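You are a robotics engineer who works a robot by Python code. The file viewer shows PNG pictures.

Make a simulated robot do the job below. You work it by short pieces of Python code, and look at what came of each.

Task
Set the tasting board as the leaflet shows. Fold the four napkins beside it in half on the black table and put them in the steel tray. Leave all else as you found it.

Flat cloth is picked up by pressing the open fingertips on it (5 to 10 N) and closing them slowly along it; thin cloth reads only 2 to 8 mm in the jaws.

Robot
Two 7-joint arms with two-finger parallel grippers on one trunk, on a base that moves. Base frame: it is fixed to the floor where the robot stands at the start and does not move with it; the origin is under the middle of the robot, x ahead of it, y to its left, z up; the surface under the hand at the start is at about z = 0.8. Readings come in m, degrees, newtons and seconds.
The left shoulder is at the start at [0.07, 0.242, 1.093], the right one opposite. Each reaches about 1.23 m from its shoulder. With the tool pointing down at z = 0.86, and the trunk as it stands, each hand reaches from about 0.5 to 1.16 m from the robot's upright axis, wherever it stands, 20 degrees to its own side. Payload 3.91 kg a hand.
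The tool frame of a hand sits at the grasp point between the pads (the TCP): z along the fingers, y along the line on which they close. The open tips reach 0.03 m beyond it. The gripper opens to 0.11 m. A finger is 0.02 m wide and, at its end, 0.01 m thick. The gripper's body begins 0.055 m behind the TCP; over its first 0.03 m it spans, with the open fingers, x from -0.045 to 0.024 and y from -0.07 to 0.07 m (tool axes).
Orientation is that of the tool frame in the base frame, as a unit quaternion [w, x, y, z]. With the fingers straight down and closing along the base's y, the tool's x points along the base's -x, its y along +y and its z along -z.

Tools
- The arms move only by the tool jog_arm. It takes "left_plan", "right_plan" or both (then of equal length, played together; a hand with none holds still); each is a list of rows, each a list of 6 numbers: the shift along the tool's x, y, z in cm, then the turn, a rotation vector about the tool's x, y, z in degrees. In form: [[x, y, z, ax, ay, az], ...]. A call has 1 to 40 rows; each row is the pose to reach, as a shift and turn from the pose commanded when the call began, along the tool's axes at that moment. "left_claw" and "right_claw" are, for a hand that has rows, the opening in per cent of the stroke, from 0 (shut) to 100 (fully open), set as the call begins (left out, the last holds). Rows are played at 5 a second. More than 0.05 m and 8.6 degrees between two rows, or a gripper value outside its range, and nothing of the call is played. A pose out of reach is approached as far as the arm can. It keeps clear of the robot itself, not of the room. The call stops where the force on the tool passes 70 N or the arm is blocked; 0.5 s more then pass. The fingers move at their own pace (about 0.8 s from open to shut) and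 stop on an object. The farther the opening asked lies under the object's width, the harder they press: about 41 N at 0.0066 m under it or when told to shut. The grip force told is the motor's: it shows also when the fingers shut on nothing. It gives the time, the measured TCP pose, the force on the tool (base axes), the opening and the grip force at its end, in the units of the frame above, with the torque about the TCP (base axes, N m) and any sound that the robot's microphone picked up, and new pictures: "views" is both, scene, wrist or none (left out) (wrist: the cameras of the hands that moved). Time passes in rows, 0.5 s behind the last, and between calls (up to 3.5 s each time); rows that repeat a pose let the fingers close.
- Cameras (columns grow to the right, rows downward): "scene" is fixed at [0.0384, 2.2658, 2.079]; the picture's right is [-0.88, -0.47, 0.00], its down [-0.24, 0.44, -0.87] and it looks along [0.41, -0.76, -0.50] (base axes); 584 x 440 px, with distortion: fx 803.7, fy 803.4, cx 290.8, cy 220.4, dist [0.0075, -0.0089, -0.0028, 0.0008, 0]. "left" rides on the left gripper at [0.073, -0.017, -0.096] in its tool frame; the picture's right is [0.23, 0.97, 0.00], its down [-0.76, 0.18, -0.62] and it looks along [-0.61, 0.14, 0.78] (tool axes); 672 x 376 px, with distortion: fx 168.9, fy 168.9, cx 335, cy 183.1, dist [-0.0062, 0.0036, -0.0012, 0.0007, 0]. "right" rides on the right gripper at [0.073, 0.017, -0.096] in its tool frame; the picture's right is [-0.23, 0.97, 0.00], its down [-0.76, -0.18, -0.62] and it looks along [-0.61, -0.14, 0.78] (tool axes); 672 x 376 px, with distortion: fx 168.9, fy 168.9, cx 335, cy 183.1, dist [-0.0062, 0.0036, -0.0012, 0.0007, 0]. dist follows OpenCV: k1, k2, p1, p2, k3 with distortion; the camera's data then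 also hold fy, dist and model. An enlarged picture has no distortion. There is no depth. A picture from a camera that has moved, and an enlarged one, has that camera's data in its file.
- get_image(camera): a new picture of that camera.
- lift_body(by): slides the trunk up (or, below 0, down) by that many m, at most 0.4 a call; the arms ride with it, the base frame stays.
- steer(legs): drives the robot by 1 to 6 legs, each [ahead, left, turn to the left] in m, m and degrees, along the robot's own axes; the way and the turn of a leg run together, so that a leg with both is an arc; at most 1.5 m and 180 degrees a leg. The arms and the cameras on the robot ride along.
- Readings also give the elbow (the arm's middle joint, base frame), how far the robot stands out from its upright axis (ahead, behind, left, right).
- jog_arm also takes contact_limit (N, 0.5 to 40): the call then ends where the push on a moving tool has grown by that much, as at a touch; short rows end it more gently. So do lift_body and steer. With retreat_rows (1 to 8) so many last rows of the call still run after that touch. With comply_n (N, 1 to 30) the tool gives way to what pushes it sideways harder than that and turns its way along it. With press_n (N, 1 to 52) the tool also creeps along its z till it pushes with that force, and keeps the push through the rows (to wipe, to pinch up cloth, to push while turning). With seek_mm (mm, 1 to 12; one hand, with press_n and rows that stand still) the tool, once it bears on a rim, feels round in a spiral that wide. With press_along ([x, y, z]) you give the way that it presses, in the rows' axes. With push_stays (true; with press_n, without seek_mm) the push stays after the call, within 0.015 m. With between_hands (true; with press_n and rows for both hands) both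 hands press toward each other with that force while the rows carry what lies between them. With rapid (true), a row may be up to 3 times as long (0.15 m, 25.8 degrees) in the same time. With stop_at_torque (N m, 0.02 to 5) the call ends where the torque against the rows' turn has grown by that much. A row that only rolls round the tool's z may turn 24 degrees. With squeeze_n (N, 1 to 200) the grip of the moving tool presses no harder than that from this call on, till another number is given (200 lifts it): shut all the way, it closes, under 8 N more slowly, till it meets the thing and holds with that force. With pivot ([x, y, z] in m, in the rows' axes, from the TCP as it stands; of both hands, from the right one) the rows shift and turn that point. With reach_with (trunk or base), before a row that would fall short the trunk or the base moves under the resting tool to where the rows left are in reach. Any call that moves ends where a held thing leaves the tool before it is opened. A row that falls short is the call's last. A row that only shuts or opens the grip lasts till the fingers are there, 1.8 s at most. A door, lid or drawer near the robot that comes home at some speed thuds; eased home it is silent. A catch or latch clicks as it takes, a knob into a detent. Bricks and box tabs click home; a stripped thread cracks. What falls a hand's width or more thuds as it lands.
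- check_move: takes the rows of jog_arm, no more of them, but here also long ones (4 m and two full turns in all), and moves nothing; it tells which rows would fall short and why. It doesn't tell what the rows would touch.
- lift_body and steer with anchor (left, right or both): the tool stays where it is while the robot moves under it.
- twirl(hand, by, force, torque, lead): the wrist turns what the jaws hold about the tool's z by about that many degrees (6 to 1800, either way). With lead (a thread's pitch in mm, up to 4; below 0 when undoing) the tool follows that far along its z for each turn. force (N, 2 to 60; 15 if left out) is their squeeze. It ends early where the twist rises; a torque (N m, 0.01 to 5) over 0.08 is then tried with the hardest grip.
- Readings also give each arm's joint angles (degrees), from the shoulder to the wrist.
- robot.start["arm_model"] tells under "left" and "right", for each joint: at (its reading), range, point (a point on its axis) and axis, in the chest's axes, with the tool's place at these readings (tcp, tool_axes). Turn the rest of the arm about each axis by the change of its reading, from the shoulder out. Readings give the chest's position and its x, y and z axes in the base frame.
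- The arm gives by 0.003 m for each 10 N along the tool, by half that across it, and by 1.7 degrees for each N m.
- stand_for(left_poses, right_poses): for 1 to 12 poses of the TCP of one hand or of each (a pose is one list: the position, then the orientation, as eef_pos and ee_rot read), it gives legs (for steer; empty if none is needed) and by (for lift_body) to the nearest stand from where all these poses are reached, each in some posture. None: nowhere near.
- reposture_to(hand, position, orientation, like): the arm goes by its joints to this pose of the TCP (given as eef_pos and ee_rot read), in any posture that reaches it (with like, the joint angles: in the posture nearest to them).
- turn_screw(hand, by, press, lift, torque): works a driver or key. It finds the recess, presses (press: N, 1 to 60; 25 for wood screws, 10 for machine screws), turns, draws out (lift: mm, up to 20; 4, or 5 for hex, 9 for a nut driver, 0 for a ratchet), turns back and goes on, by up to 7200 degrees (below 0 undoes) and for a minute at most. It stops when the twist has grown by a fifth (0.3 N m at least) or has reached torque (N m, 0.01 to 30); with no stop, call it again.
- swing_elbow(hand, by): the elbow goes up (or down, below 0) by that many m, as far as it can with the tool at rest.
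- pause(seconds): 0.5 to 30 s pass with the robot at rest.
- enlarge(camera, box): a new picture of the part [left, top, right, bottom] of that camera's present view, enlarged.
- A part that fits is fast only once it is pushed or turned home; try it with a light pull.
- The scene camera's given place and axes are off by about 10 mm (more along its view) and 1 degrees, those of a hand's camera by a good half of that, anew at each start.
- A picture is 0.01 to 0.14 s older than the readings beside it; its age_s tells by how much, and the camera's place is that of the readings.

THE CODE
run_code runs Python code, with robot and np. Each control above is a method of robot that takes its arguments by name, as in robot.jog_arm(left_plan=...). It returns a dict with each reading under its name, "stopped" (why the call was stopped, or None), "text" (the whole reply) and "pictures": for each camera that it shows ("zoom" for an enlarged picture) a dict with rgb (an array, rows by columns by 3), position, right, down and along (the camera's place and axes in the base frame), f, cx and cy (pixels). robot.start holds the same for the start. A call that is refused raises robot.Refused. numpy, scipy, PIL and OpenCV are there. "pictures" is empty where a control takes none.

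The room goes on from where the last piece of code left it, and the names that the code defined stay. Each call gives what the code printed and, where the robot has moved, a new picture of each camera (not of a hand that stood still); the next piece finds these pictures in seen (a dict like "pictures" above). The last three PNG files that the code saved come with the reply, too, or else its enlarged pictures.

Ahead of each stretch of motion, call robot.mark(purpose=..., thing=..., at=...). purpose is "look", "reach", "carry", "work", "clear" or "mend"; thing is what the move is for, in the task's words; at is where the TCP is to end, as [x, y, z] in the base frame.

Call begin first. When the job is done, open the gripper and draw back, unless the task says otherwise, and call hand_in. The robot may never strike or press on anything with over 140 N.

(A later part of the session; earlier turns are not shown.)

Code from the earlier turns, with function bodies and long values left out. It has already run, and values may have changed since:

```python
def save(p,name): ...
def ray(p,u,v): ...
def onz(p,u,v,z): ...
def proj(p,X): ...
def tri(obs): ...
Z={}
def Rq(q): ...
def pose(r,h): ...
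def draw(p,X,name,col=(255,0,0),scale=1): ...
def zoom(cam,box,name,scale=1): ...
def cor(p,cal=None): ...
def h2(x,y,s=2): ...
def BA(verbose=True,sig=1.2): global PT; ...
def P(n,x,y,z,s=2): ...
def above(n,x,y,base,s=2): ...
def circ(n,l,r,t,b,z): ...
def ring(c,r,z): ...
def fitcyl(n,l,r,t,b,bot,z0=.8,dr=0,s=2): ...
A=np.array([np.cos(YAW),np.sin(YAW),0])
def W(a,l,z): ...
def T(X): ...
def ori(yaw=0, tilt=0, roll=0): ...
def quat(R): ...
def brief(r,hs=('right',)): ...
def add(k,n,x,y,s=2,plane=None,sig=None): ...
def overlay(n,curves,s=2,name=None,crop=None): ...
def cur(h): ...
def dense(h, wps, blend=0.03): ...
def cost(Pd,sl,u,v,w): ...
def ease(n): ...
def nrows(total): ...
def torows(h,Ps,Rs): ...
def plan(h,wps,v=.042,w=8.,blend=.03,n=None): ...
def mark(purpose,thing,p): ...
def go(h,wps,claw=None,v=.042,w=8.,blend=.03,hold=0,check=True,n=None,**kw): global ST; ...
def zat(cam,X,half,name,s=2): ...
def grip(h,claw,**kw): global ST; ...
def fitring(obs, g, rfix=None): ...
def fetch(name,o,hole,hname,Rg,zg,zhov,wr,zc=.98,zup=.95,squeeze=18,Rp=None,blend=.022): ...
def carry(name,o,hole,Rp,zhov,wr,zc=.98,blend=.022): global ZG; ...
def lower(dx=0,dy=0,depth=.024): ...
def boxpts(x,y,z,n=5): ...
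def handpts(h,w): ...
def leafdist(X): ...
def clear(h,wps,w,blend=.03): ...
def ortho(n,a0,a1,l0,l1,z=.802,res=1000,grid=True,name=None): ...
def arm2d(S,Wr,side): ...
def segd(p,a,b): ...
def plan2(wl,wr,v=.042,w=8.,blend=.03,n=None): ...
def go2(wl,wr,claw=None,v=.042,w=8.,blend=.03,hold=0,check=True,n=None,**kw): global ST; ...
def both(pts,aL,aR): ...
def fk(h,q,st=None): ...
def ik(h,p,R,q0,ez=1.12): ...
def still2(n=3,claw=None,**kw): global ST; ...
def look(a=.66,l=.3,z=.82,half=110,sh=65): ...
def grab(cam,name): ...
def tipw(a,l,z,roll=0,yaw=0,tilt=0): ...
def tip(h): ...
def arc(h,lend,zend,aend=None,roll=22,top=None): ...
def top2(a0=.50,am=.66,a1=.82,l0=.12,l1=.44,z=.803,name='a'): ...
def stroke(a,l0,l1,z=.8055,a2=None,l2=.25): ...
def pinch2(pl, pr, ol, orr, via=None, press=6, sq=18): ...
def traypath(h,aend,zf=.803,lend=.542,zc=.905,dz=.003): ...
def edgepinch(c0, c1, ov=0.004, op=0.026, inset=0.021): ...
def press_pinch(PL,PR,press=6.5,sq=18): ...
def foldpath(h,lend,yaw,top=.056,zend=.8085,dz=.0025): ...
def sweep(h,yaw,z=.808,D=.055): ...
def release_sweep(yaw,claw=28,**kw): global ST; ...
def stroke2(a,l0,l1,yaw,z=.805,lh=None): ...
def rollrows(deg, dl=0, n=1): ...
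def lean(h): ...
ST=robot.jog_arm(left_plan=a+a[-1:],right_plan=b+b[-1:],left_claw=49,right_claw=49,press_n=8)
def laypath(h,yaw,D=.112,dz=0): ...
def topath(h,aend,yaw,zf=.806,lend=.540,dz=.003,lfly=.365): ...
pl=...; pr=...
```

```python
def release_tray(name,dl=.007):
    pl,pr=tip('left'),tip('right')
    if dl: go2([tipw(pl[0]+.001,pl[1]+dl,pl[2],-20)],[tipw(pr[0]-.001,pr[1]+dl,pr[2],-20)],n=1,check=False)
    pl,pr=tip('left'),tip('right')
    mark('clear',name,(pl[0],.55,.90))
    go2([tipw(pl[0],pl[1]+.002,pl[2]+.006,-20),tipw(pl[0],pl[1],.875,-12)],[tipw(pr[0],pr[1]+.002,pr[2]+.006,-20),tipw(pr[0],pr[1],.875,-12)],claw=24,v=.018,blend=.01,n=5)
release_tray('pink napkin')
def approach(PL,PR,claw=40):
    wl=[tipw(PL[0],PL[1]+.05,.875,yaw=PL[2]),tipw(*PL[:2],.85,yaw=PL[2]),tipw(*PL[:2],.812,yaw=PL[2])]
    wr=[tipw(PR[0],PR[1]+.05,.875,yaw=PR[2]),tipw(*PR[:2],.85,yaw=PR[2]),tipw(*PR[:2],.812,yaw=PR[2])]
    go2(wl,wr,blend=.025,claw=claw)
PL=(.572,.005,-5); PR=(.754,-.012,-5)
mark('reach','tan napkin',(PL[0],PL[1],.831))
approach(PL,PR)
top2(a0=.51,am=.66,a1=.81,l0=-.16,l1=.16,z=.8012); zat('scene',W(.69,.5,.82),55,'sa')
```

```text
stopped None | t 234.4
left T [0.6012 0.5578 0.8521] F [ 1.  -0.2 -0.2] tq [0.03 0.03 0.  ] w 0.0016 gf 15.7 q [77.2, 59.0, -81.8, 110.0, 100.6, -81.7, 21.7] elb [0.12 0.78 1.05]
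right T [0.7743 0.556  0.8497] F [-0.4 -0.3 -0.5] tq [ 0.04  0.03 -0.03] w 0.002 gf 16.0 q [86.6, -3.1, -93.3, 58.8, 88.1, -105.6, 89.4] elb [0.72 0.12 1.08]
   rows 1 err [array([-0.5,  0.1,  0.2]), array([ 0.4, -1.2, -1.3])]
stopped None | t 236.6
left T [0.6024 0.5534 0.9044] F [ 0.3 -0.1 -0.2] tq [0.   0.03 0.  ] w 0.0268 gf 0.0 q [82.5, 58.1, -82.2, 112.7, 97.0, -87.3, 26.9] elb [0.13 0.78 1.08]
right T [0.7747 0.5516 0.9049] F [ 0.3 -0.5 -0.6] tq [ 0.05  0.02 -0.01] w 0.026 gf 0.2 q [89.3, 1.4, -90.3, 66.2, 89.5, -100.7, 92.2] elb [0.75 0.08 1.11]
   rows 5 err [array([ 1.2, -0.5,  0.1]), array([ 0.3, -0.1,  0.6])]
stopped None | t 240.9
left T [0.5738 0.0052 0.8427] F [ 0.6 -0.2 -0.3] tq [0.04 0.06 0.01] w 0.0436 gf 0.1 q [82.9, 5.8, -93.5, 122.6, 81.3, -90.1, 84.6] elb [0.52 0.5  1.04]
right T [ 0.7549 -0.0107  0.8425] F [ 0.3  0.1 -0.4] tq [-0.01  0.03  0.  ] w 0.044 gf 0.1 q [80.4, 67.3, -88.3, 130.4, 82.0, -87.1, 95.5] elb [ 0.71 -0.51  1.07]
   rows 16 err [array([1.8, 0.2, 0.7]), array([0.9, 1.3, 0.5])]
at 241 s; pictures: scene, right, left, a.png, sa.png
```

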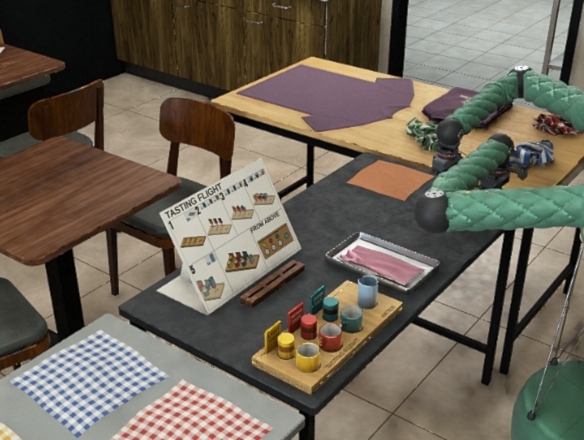

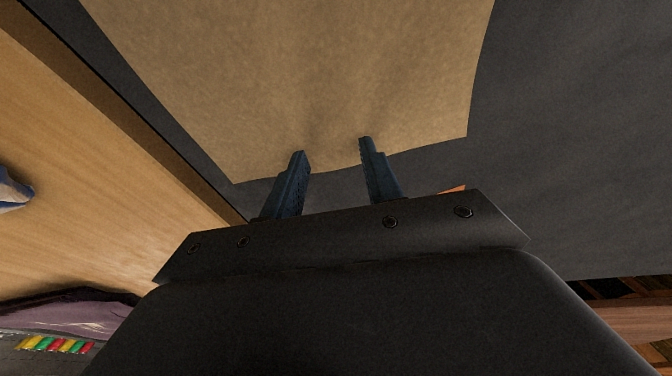

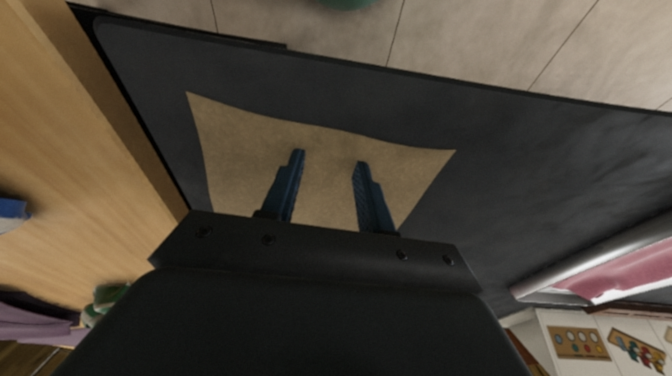

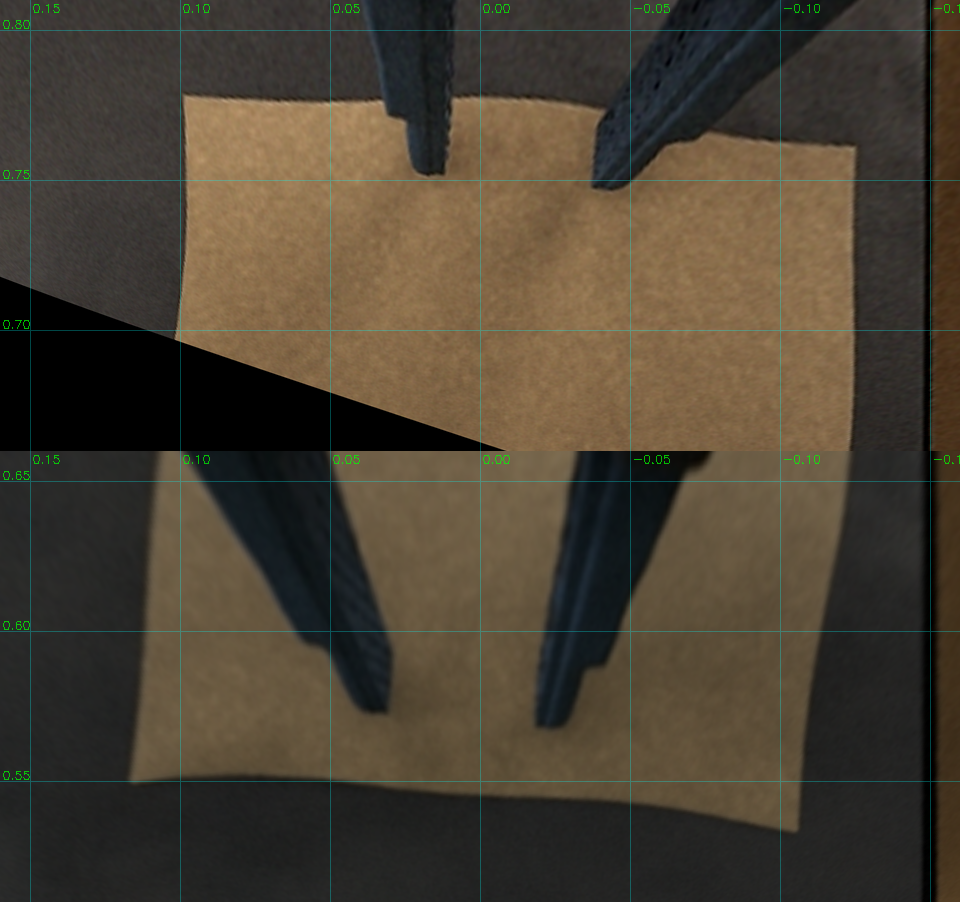

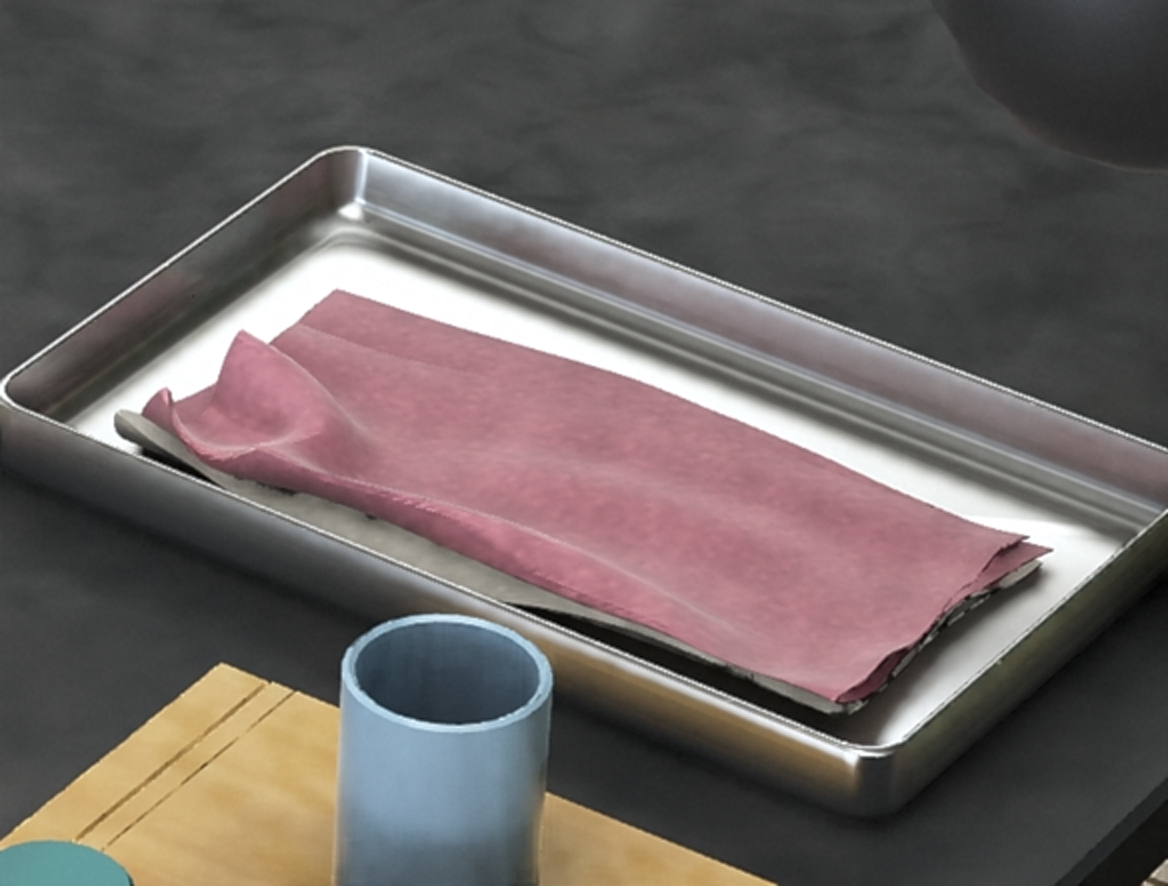

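```python
def ona(n,x,y,a):
    o,d=ray(cor(Z[n]),*h2(x,y)); return T(o+d*(a-o@A)/(d@A))
for xy in[(241,330),(165,389),(337,290),(117,410),(214,385),(272,343)]: print(xy,ona('sa',*xy,.802))
PL=(.571,.0045,-5); PR=(.754,-.0125,-5)
press_pinch(PL,PR,press=7,sq=20)
top2(a0=.51,am=.66,a1=.81,l0=-.16,l1=.16,z=.8012)
if min(ST['left_grip_width'],ST['right_grip_width'])>.0012:
    pl,pr=tip('left'),tip('right')
    mark('work','tan napkin',(pl[0],pl[1],.945))
    go2([tipw(pl[0]+.001,pl[1],.918,yaw=-5)],[tipw(pr[0]-.001,pr[1],.918,yaw=-5)],v=.022)
zat('left',W(.56,.0,.84),110,'la'); zat('right',W(.72,0,.84),130,'ra')
```

```text
(241, 330) [0.802  0.5044 0.8192]
(165, 389) [0.802  0.5427 0.8189]
(337, 290) [0.802  0.4539 0.8077]
(117, 410) [0.802  0.5668 0.8241]
(214, 385) [0.802  0.5174 0.8075]
(272, 343) [0.802  0.4877 0.8067]
stopped None | t 242.3
left T [0.5716 0.0051 0.8312] F [1.6 0.9 8.1] tq [-0.04  0.11  0.02] w 0.0436 gf 0.0 q [82.2, 5.8, -94.5, 122.5, 80.0, -89.8, 84.8] elb [0.52 0.5  1.03]
right T [ 0.7548 -0.0127  0.831 ] F [-1.  -0.2  7.3] tq [-0.08  0.03  0.01] w 0.044 gf 0.0 q [79.2, 67.5, -88.5, 130.1, 80.9, -86.1, 95.4] elb [ 0.71 -0.51  1.07]
   rows 6 err [array([ 0.6,  0.6, -1.8]), array([ 0.8, -0.2, -2. ])]
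stopped None | t 245.5
left T [0.5711 0.0043 0.8312] F [1.3 0.4 7.6] tq [-0.03  0.08  0.01] w 0.002 gf 20.9 q [82.2, 5.6, -94.5, 122.5, 80.0, -90.0, 85.1] elb [0.52 0.5  1.03]
right T [ 0.7543 -0.0131  0.831 ] F [-0.3  0.3  7.1] tq [-0.14  0.01  0.  ] w 0.002 gf 21.5 q [79.0, 67.6, -88.4, 130.3, 80.6, -85.8, 95.6] elb [ 0.71 -0.51  1.07]
stopped None | t 247.9
left T [0.5717 0.0043 0.946 ] F [ 0.5  0.1 -0.2] tq [0.   0.06 0.01] w 0.002 gf 20.8 q [88.1, 5.2, -85.7, 123.4, 90.1, -94.8, 85.5] elb [0.53 0.5  1.1 ]
right T [ 0.7534 -0.0131  0.9454] F [ 0.1  0.2 -0.4] tq [-0.04  0.01  0.  ] w 0.002 gf 21.1 q [85.4, 67.6, -81.4, 131.3, 91.1, -94.6, 95.7] elb [ 0.71 -0.51  1.1 ]
   rows 7 err [array([-0.4, -0.1, -2. ]), array([ 0. , -0.2, -2.6])]
at 248 s; pictures: scene, right, left, a.png, la.png, ra.png
```

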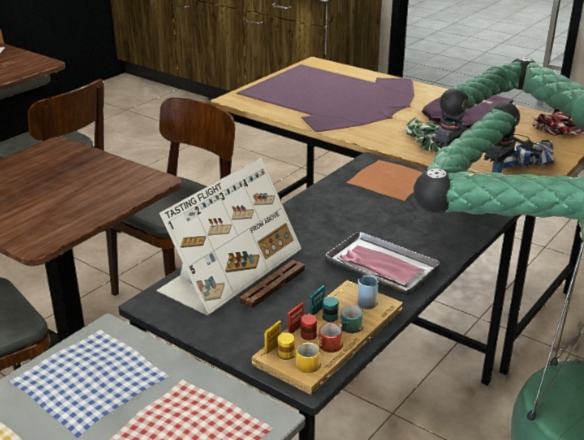

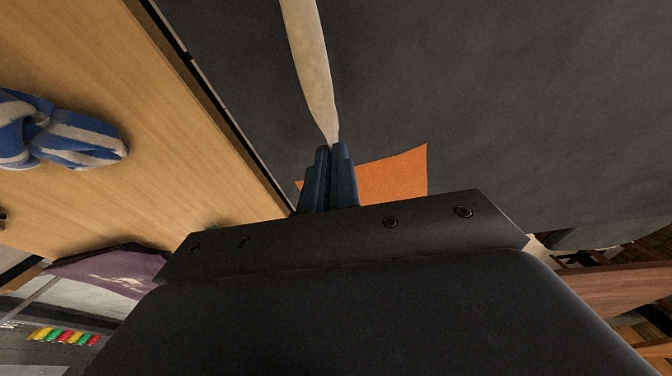

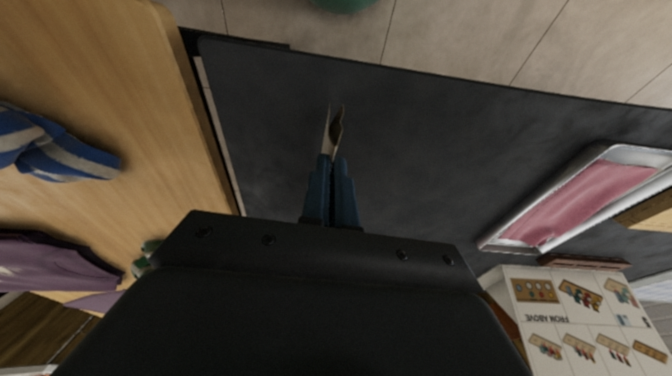

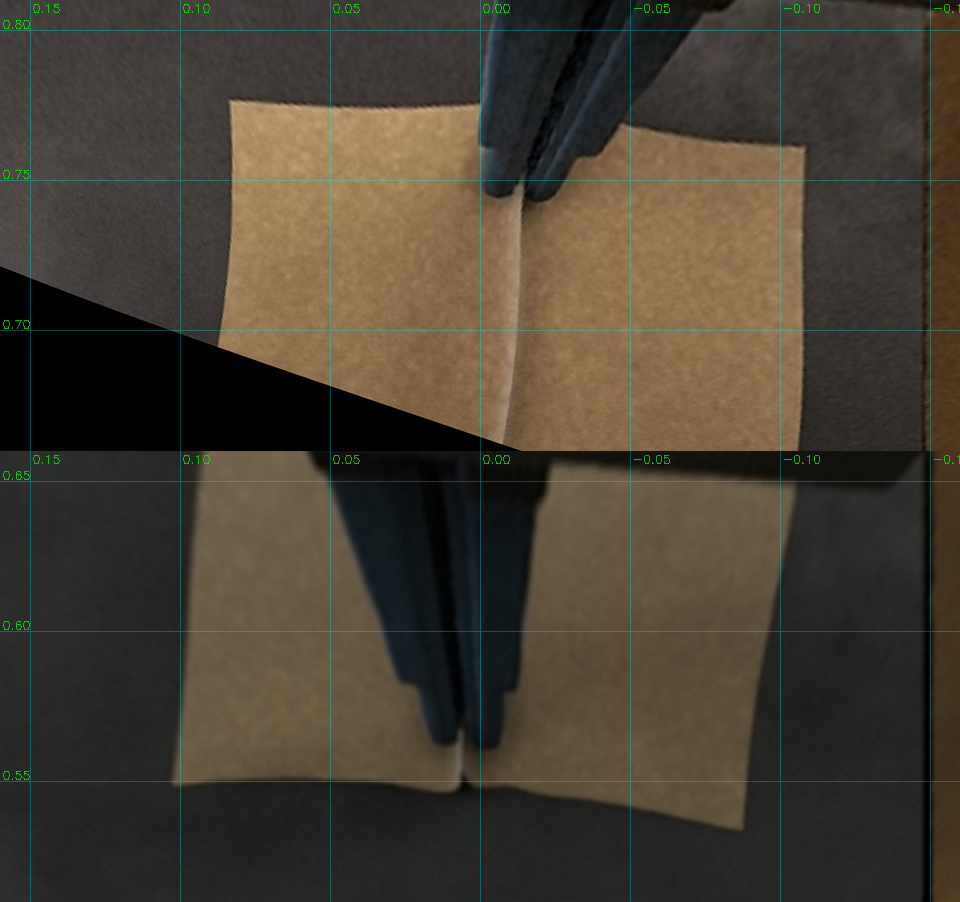

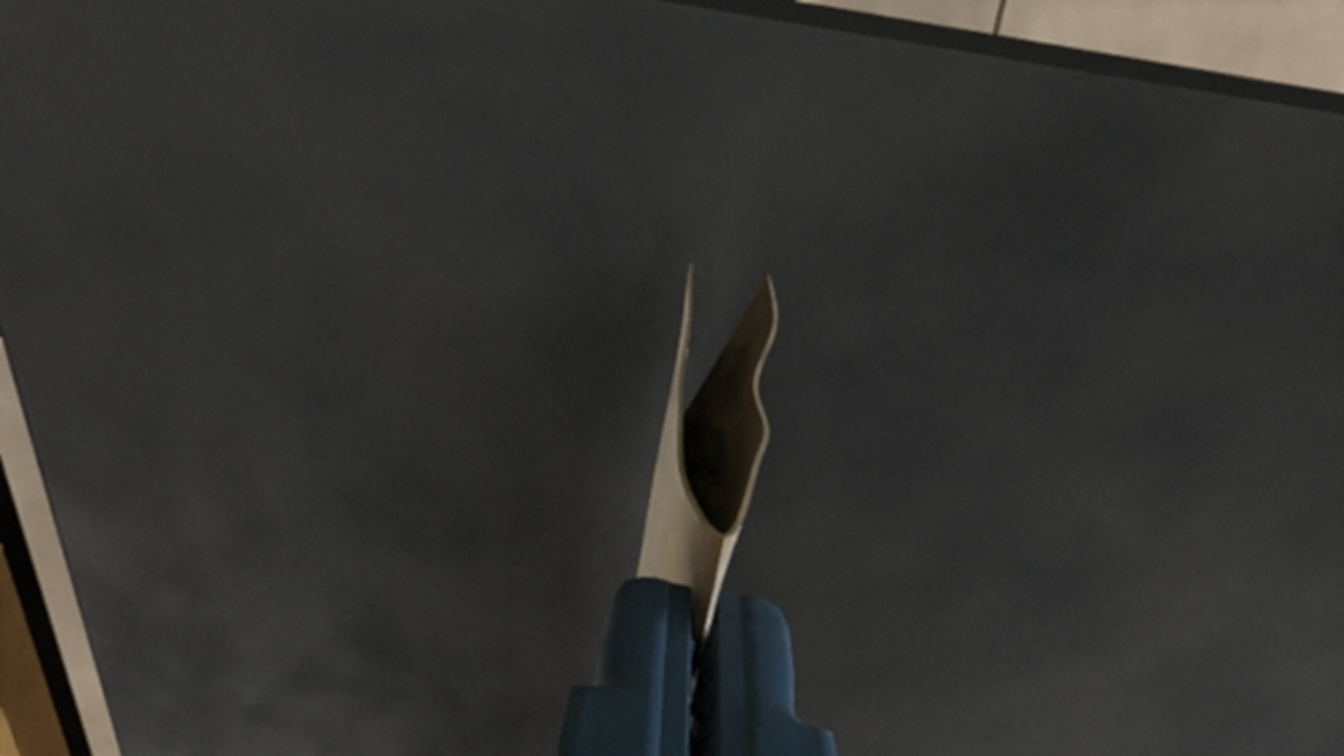

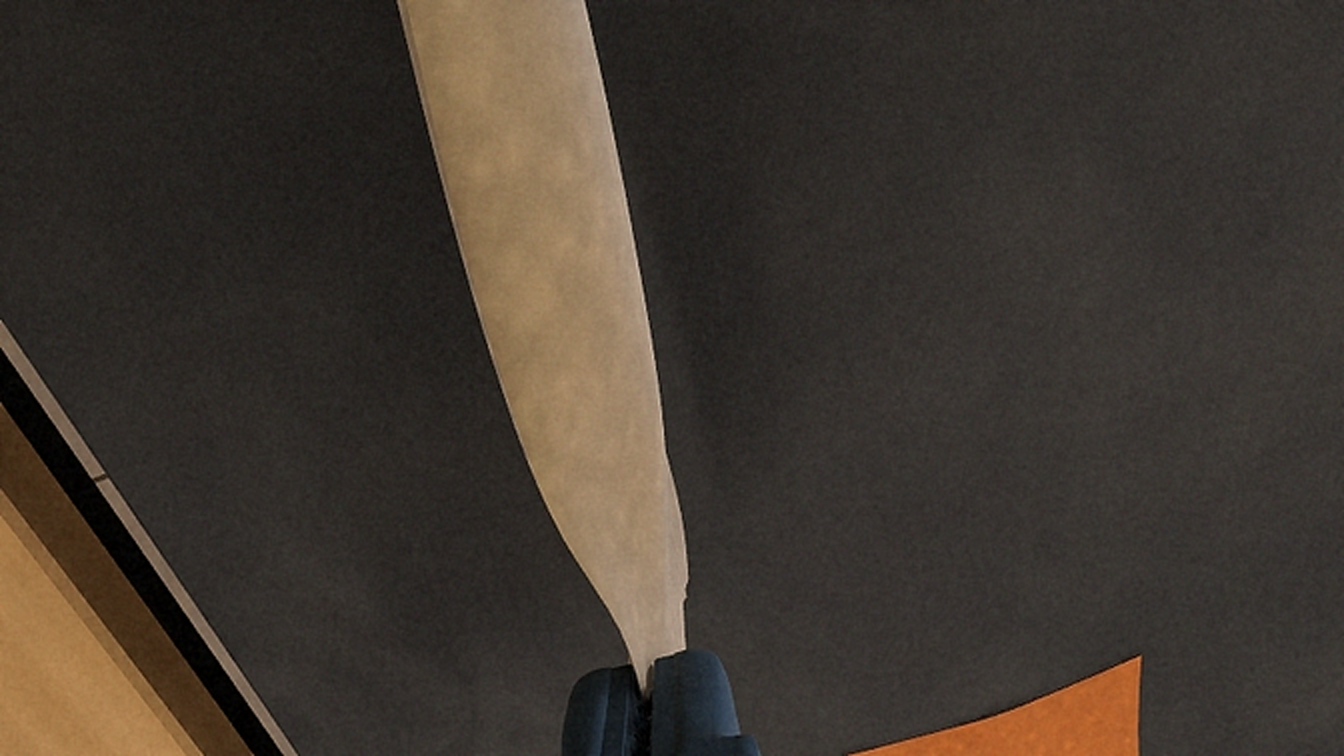

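```python
def laypath(h,yaw,dz=0):
    p=tip(h); k=-np.tan(np.radians(yaw))
    pts=[(.016,.902,-5),(.042,.893,-9),(.072,.875,-13),(.103,.846,-17),(.126,.820,-18)]
    return [tipw(p[0]+k*d,p[1]+d,z+dz,r,yaw=yaw) for d,z,r in pts]
def lay(name,yaw):
    pl=tip('left'); mark('work',name,(pl[0]+.01,pl[1]+.135,.85))
    go2(laypath('left',yaw),laypath('right',yaw),v=.02,blend=.02)
    pl,pr=tip('left'),tip('right')
    mark('clear',name,(pl[0],pl[1]+.01,.87))
    go2([tipw(pl[0],pl[1]+.004,.826,-16,yaw),tipw(pl[0],pl[1]+.01,.84,0,yaw)],[tipw(pr[0],pr[1]+.004,.826,-16,yaw),tipw(pr[0],pr[1]+.01,.84,0,yaw)],claw=27,n=4,blend=.005)
lay('tan napkin',-5)
top2(a0=.52,am=.68,a1=.82,l0=-.02,l1=.20,z=.804); zat('left',W(.56,.09,.8),110,'la'); zat('scene',W(.66,.08,.82),55,'sa')
```

```text
stopped None | t 250.8
left T [0.5828 0.1391 0.8481] F [ 0.7 -0.2 -0.3] tq [ 0.04  0.08 -0.02] w 0.002 gf 20.9 q [74.4, 27.3, -84.7, 127.1, 84.6, -79.9, 65.6] elb [0.38 0.65 0.98]
right T [0.7649 0.1218 0.8484] F [ 0.1 -0.1 -0.7] tq [0.01 0.   0.  ] w 0.002 gf 21.1 q [86.0, 45.2, -94.1, 116.7, 88.2, -102.2, 104.8] elb [ 0.8  -0.32  1.08]
   rows 10 err [array([-0.7, -0.5, -0.4]), array([-0.2, -0.2, -0.1])]
stopped None | t 252.2
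left T [0.5823 0.1397 0.8694] F [ 0.5 -0.1 -0.2] tq [0.03 0.06 0.01] w 0.03 gf 0.0 q [82.3, 21.0, -89.2, 127.2, 82.7, -92.8, 73.4] elb [0.44 0.62 1.04]
right T [0.7644 0.1227 0.87  ] F [ 0.4  0.5 -0.4] tq [-0.06  0.05  0.  ] w 0.03 gf 0.1 q [83.9, 51.6, -88.4, 121.8, 85.0, -89.4, 102.4] elb [ 0.78 -0.38  1.08]
   rows 4 err [array([ 0.3,  0. , -0.6]), array([0.2, 0. , 0. ])]
at 252 s; pictures: scene, right, left, a.png, la.png, sa.png
```

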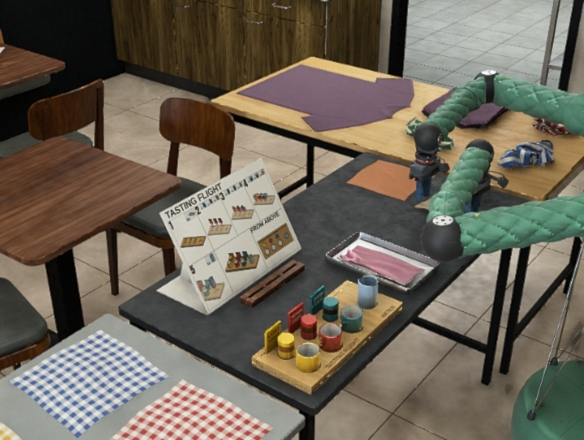

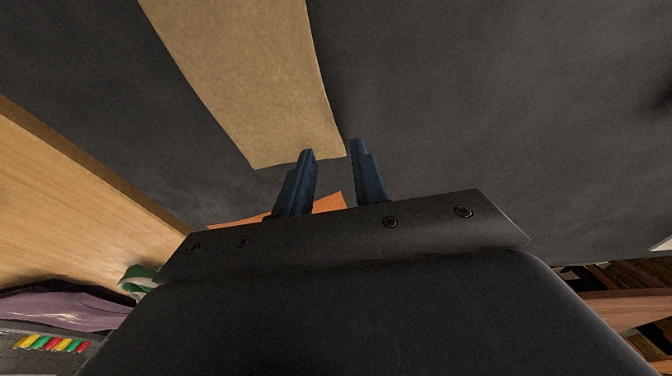

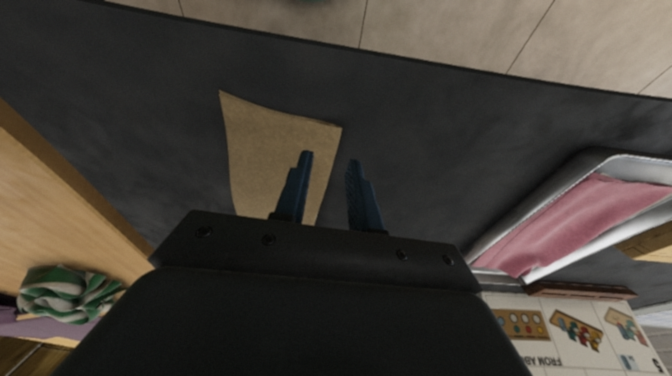

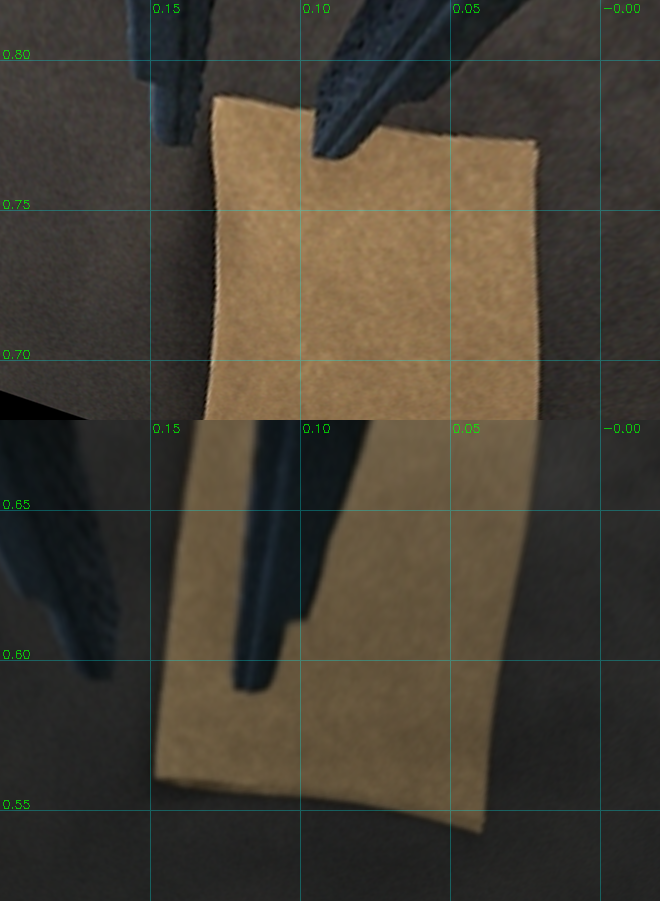

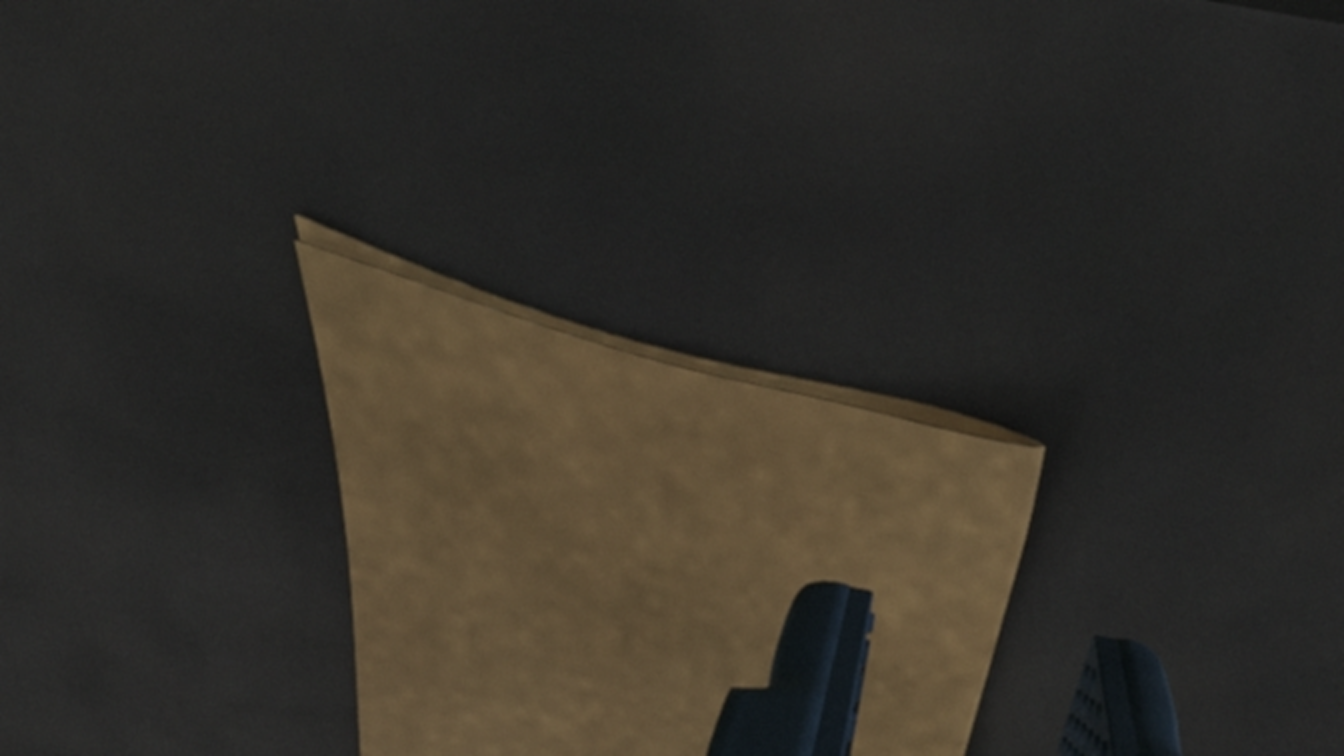

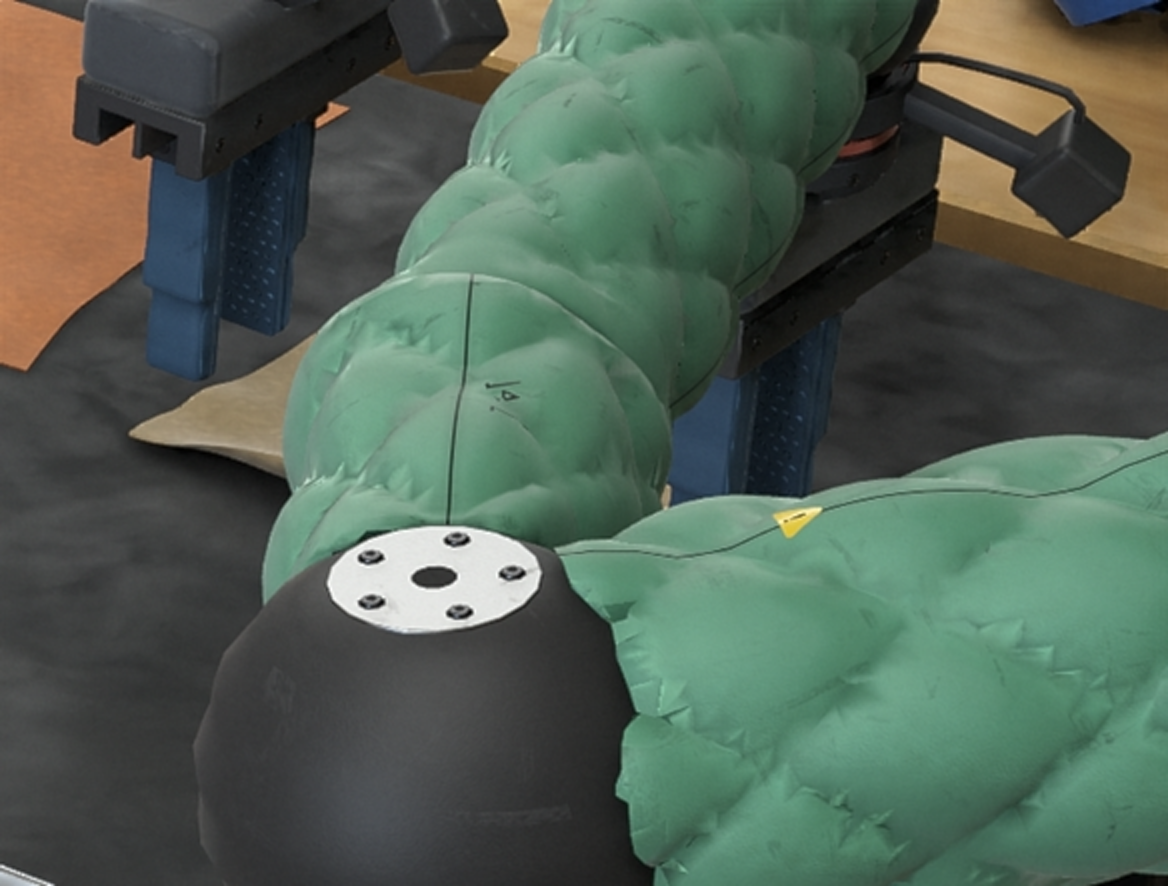

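```python
print(tip('left'), tip('right'))
top2(a0=.52,am=.67,a1=.82,l0=-.04,l1=.22,z=.803)
```

```text
[0.5822 0.1397 0.8394] [0.7642 0.1226 0.84  ]
at 252 s; pictures: a.png
```

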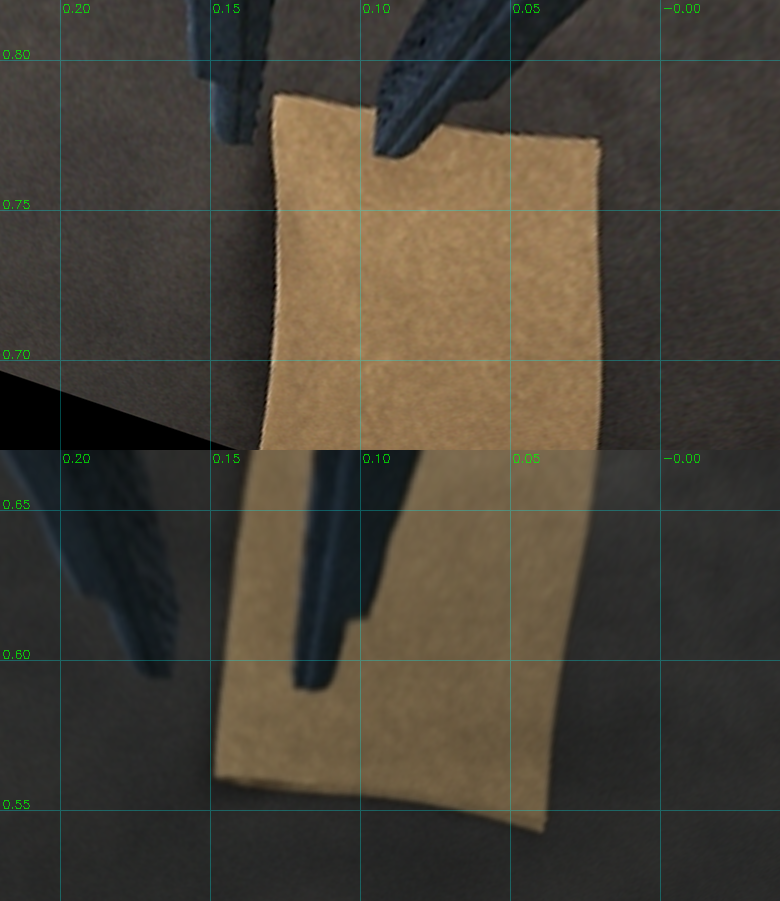

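```python
mark('reach','tan napkin',(.583,.139,.831))
pinch2((.583,.139,-5),(.761,.120,-5),.030,.030,press=6.5,sq=18)
print(ST['text'][:1500])
```

```text
stopped None | t 253.3
left T [0.5831 0.1389 0.8351] F [ 0.5 -0.  -0.1] tq [0.02 0.05 0.01] w 0.03 gf 0.2 q [80.1, 21.1, -91.9, 126.4, 79.0, -91.1, 72.9] elb [0.43 0.62 1.03]
right T [0.761  0.1197 0.8352] F [ 0.4  0.4 -0.6] tq [-0.03  0.04  0.  ] w 0.03 gf 0.1 q [81.3, 51.8, -90.0, 122.0, 81.4, -86.9, 102.5] elb [ 0.78 -0.38  1.06]
   rows 4 err [array([ 0.1, -0.1,  0.1]), array([-0. , -0.3,  0.2])]
stopped None | t 254.4
left T [0.5826 0.139  0.8316] F [0.3 0.7 7.5] tq [-0.09  0.14  0.  ] w 0.0298 gf 0.1 q [79.8, 21.1, -92.2, 126.4, 78.3, -90.9, 73.3] elb [0.43 0.62 1.02]
right T [0.7613 0.1199 0.8313] F [-0.1 -0.2  8.2] tq [-0.21  0.06 -0.02] w 0.03 gf 0.3 q [80.9, 51.7, -90.1, 121.7, 80.9, -86.9, 102.5] elb [ 0.78 -0.38  1.06]
stopped None | t 260.5
left T [0.5833 0.1386 0.8316] F [-1.2 -2.   7.8] tq [-0.03  0.17  0.02] w 0.0 gf 0.9 q [79.7, 21.1, -92.0, 126.2, 78.5, -90.8, 72.9] elb [0.43 0.62 1.02]
right T [0.7608 0.1211 0.8315] F [-0.9  2.9  6.1] tq [-0.01  0.    0.01] w 0.002 gf 22.0 q [80.8, 51.7, -89.9, 121.7, 80.8, -86.6, 102.4] elb [ 0.78 -0.38  1.06]
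clock: 260.5
left_eef_pos: [0.5972, 0.0529, 0.8316]
left_ee_rot: [-0.001, 0.114, 0.993, -0.003]
left_wrist_force: [-1.5, -1.8, 7.8]
left_mean force: [-0.4, -3.64, 6.49]
left_torque: [-0.03, 0.17, 0.02]
left_grip_width: 0.0
left_gripper_force: 0.9
left_joint angles: [79.7, 21.1, -92.0, 126.2, 78.5, -90.8, 72.9]
left_elbow: [0.518, 0.549, 1.024]
right_eef_pos: [0.7703, 0.01, 0.8315]
right_ee_rot: [0.0, 0.113, 0.994, 0.002]
right_wrist_force: [-0.5, 3.0, 6.1]
right_mean force: [-0.92, 3.23, 6.45]
right_torque: [-0.01, 0.0, 0.01]
right_grip_width: 0.002
right_gripper_force: 22.0
right_joint angles: [80.8, 51.7, -89.9, 121.7, 80.8, -86.6, 102.4]
right_elbow: [0.719, -0.489, 1.0601]
left joints allow a turn about the tool's z of: [240.0, -100.0]
right joints allow a turn about the tool's z of: [70.0, -270.0]
trunk travel left (down, up): [-0.562, 0.378]
robot x, y, heading: [0.0996, -0.0243, 19.1]
stands out: [0.7, 0.27, 0.48, 0.72]
chest position: [0.1119, -0.0205, 1.1174]
chest axes: [[0.945, 0.3271, -0.0082], [-0.3271, 0.945, 0.0019], [0.0084, 0.0009, 1.0]]
at 260 s; pictures: scene, right, left
```

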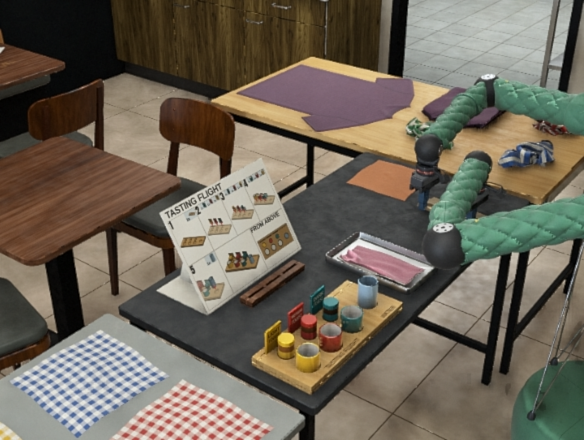

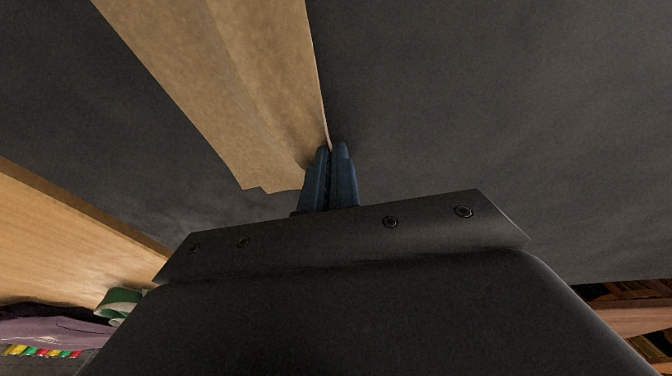

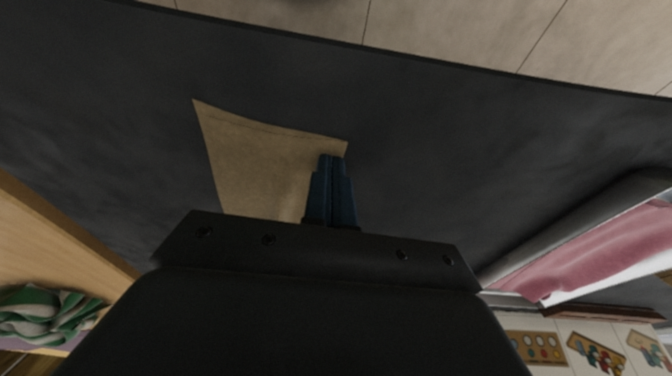

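```python
top2(a0=.52,am=.67,a1=.82,l0=-.04,l1=.22,z=.803)
zat('left',W(.583,.125,.803),50,'b')
zat('right',W(.74,.10,.803),70,'c')
```

```text
at 260 s; pictures: a.png, b.png, c.png
```

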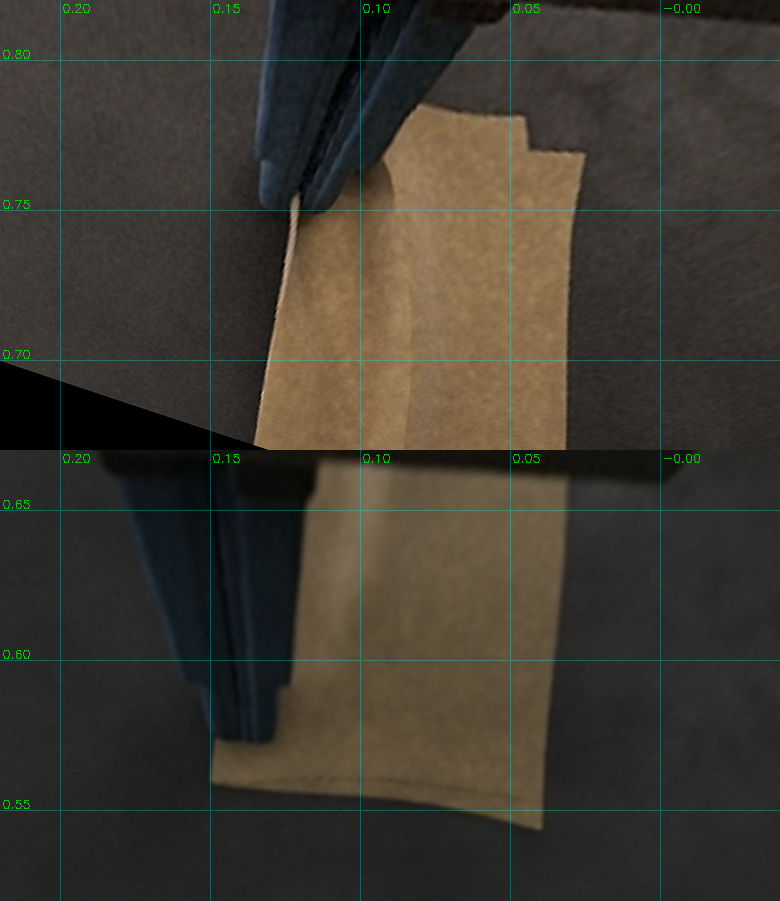

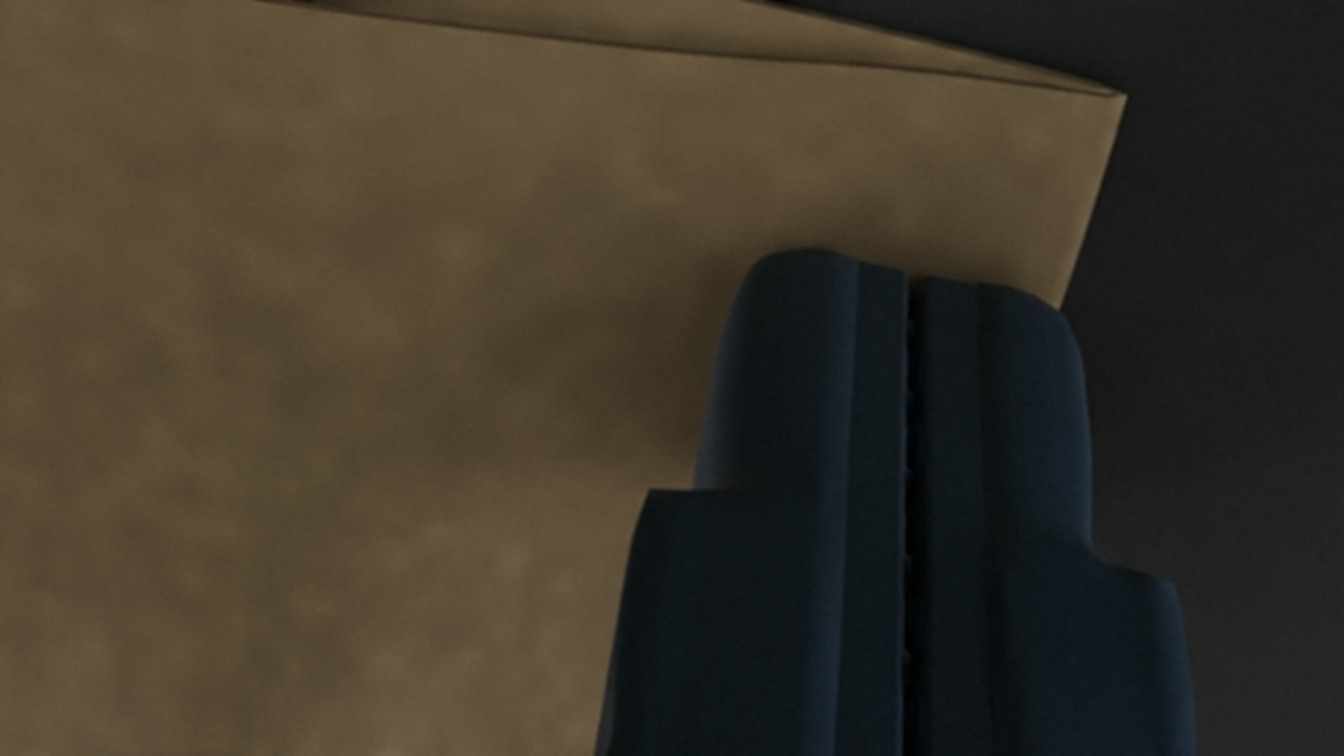

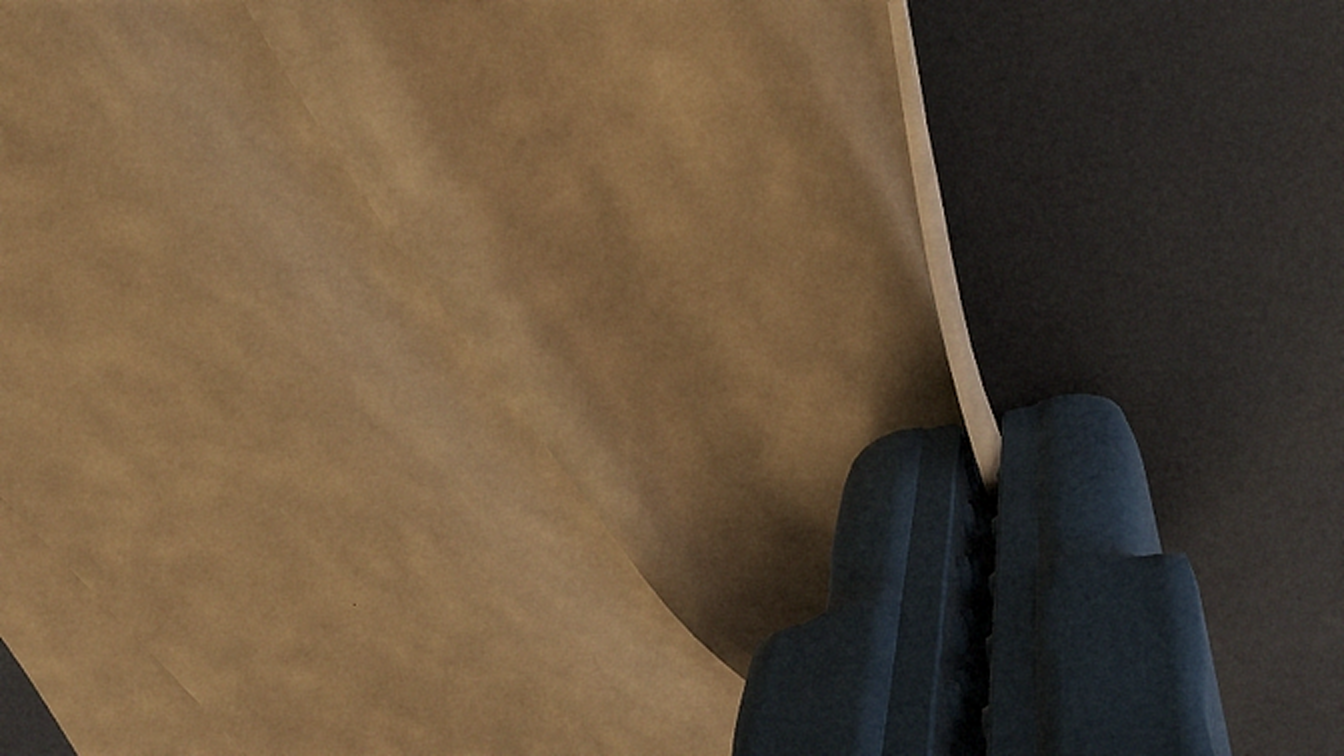

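```python
zat('left',W(.59,.10,.803),110,'b')
zat('right',W(.66,.10,.803),110,'c')
```

```text
at 260 s; pictures: b.png, c.png
```

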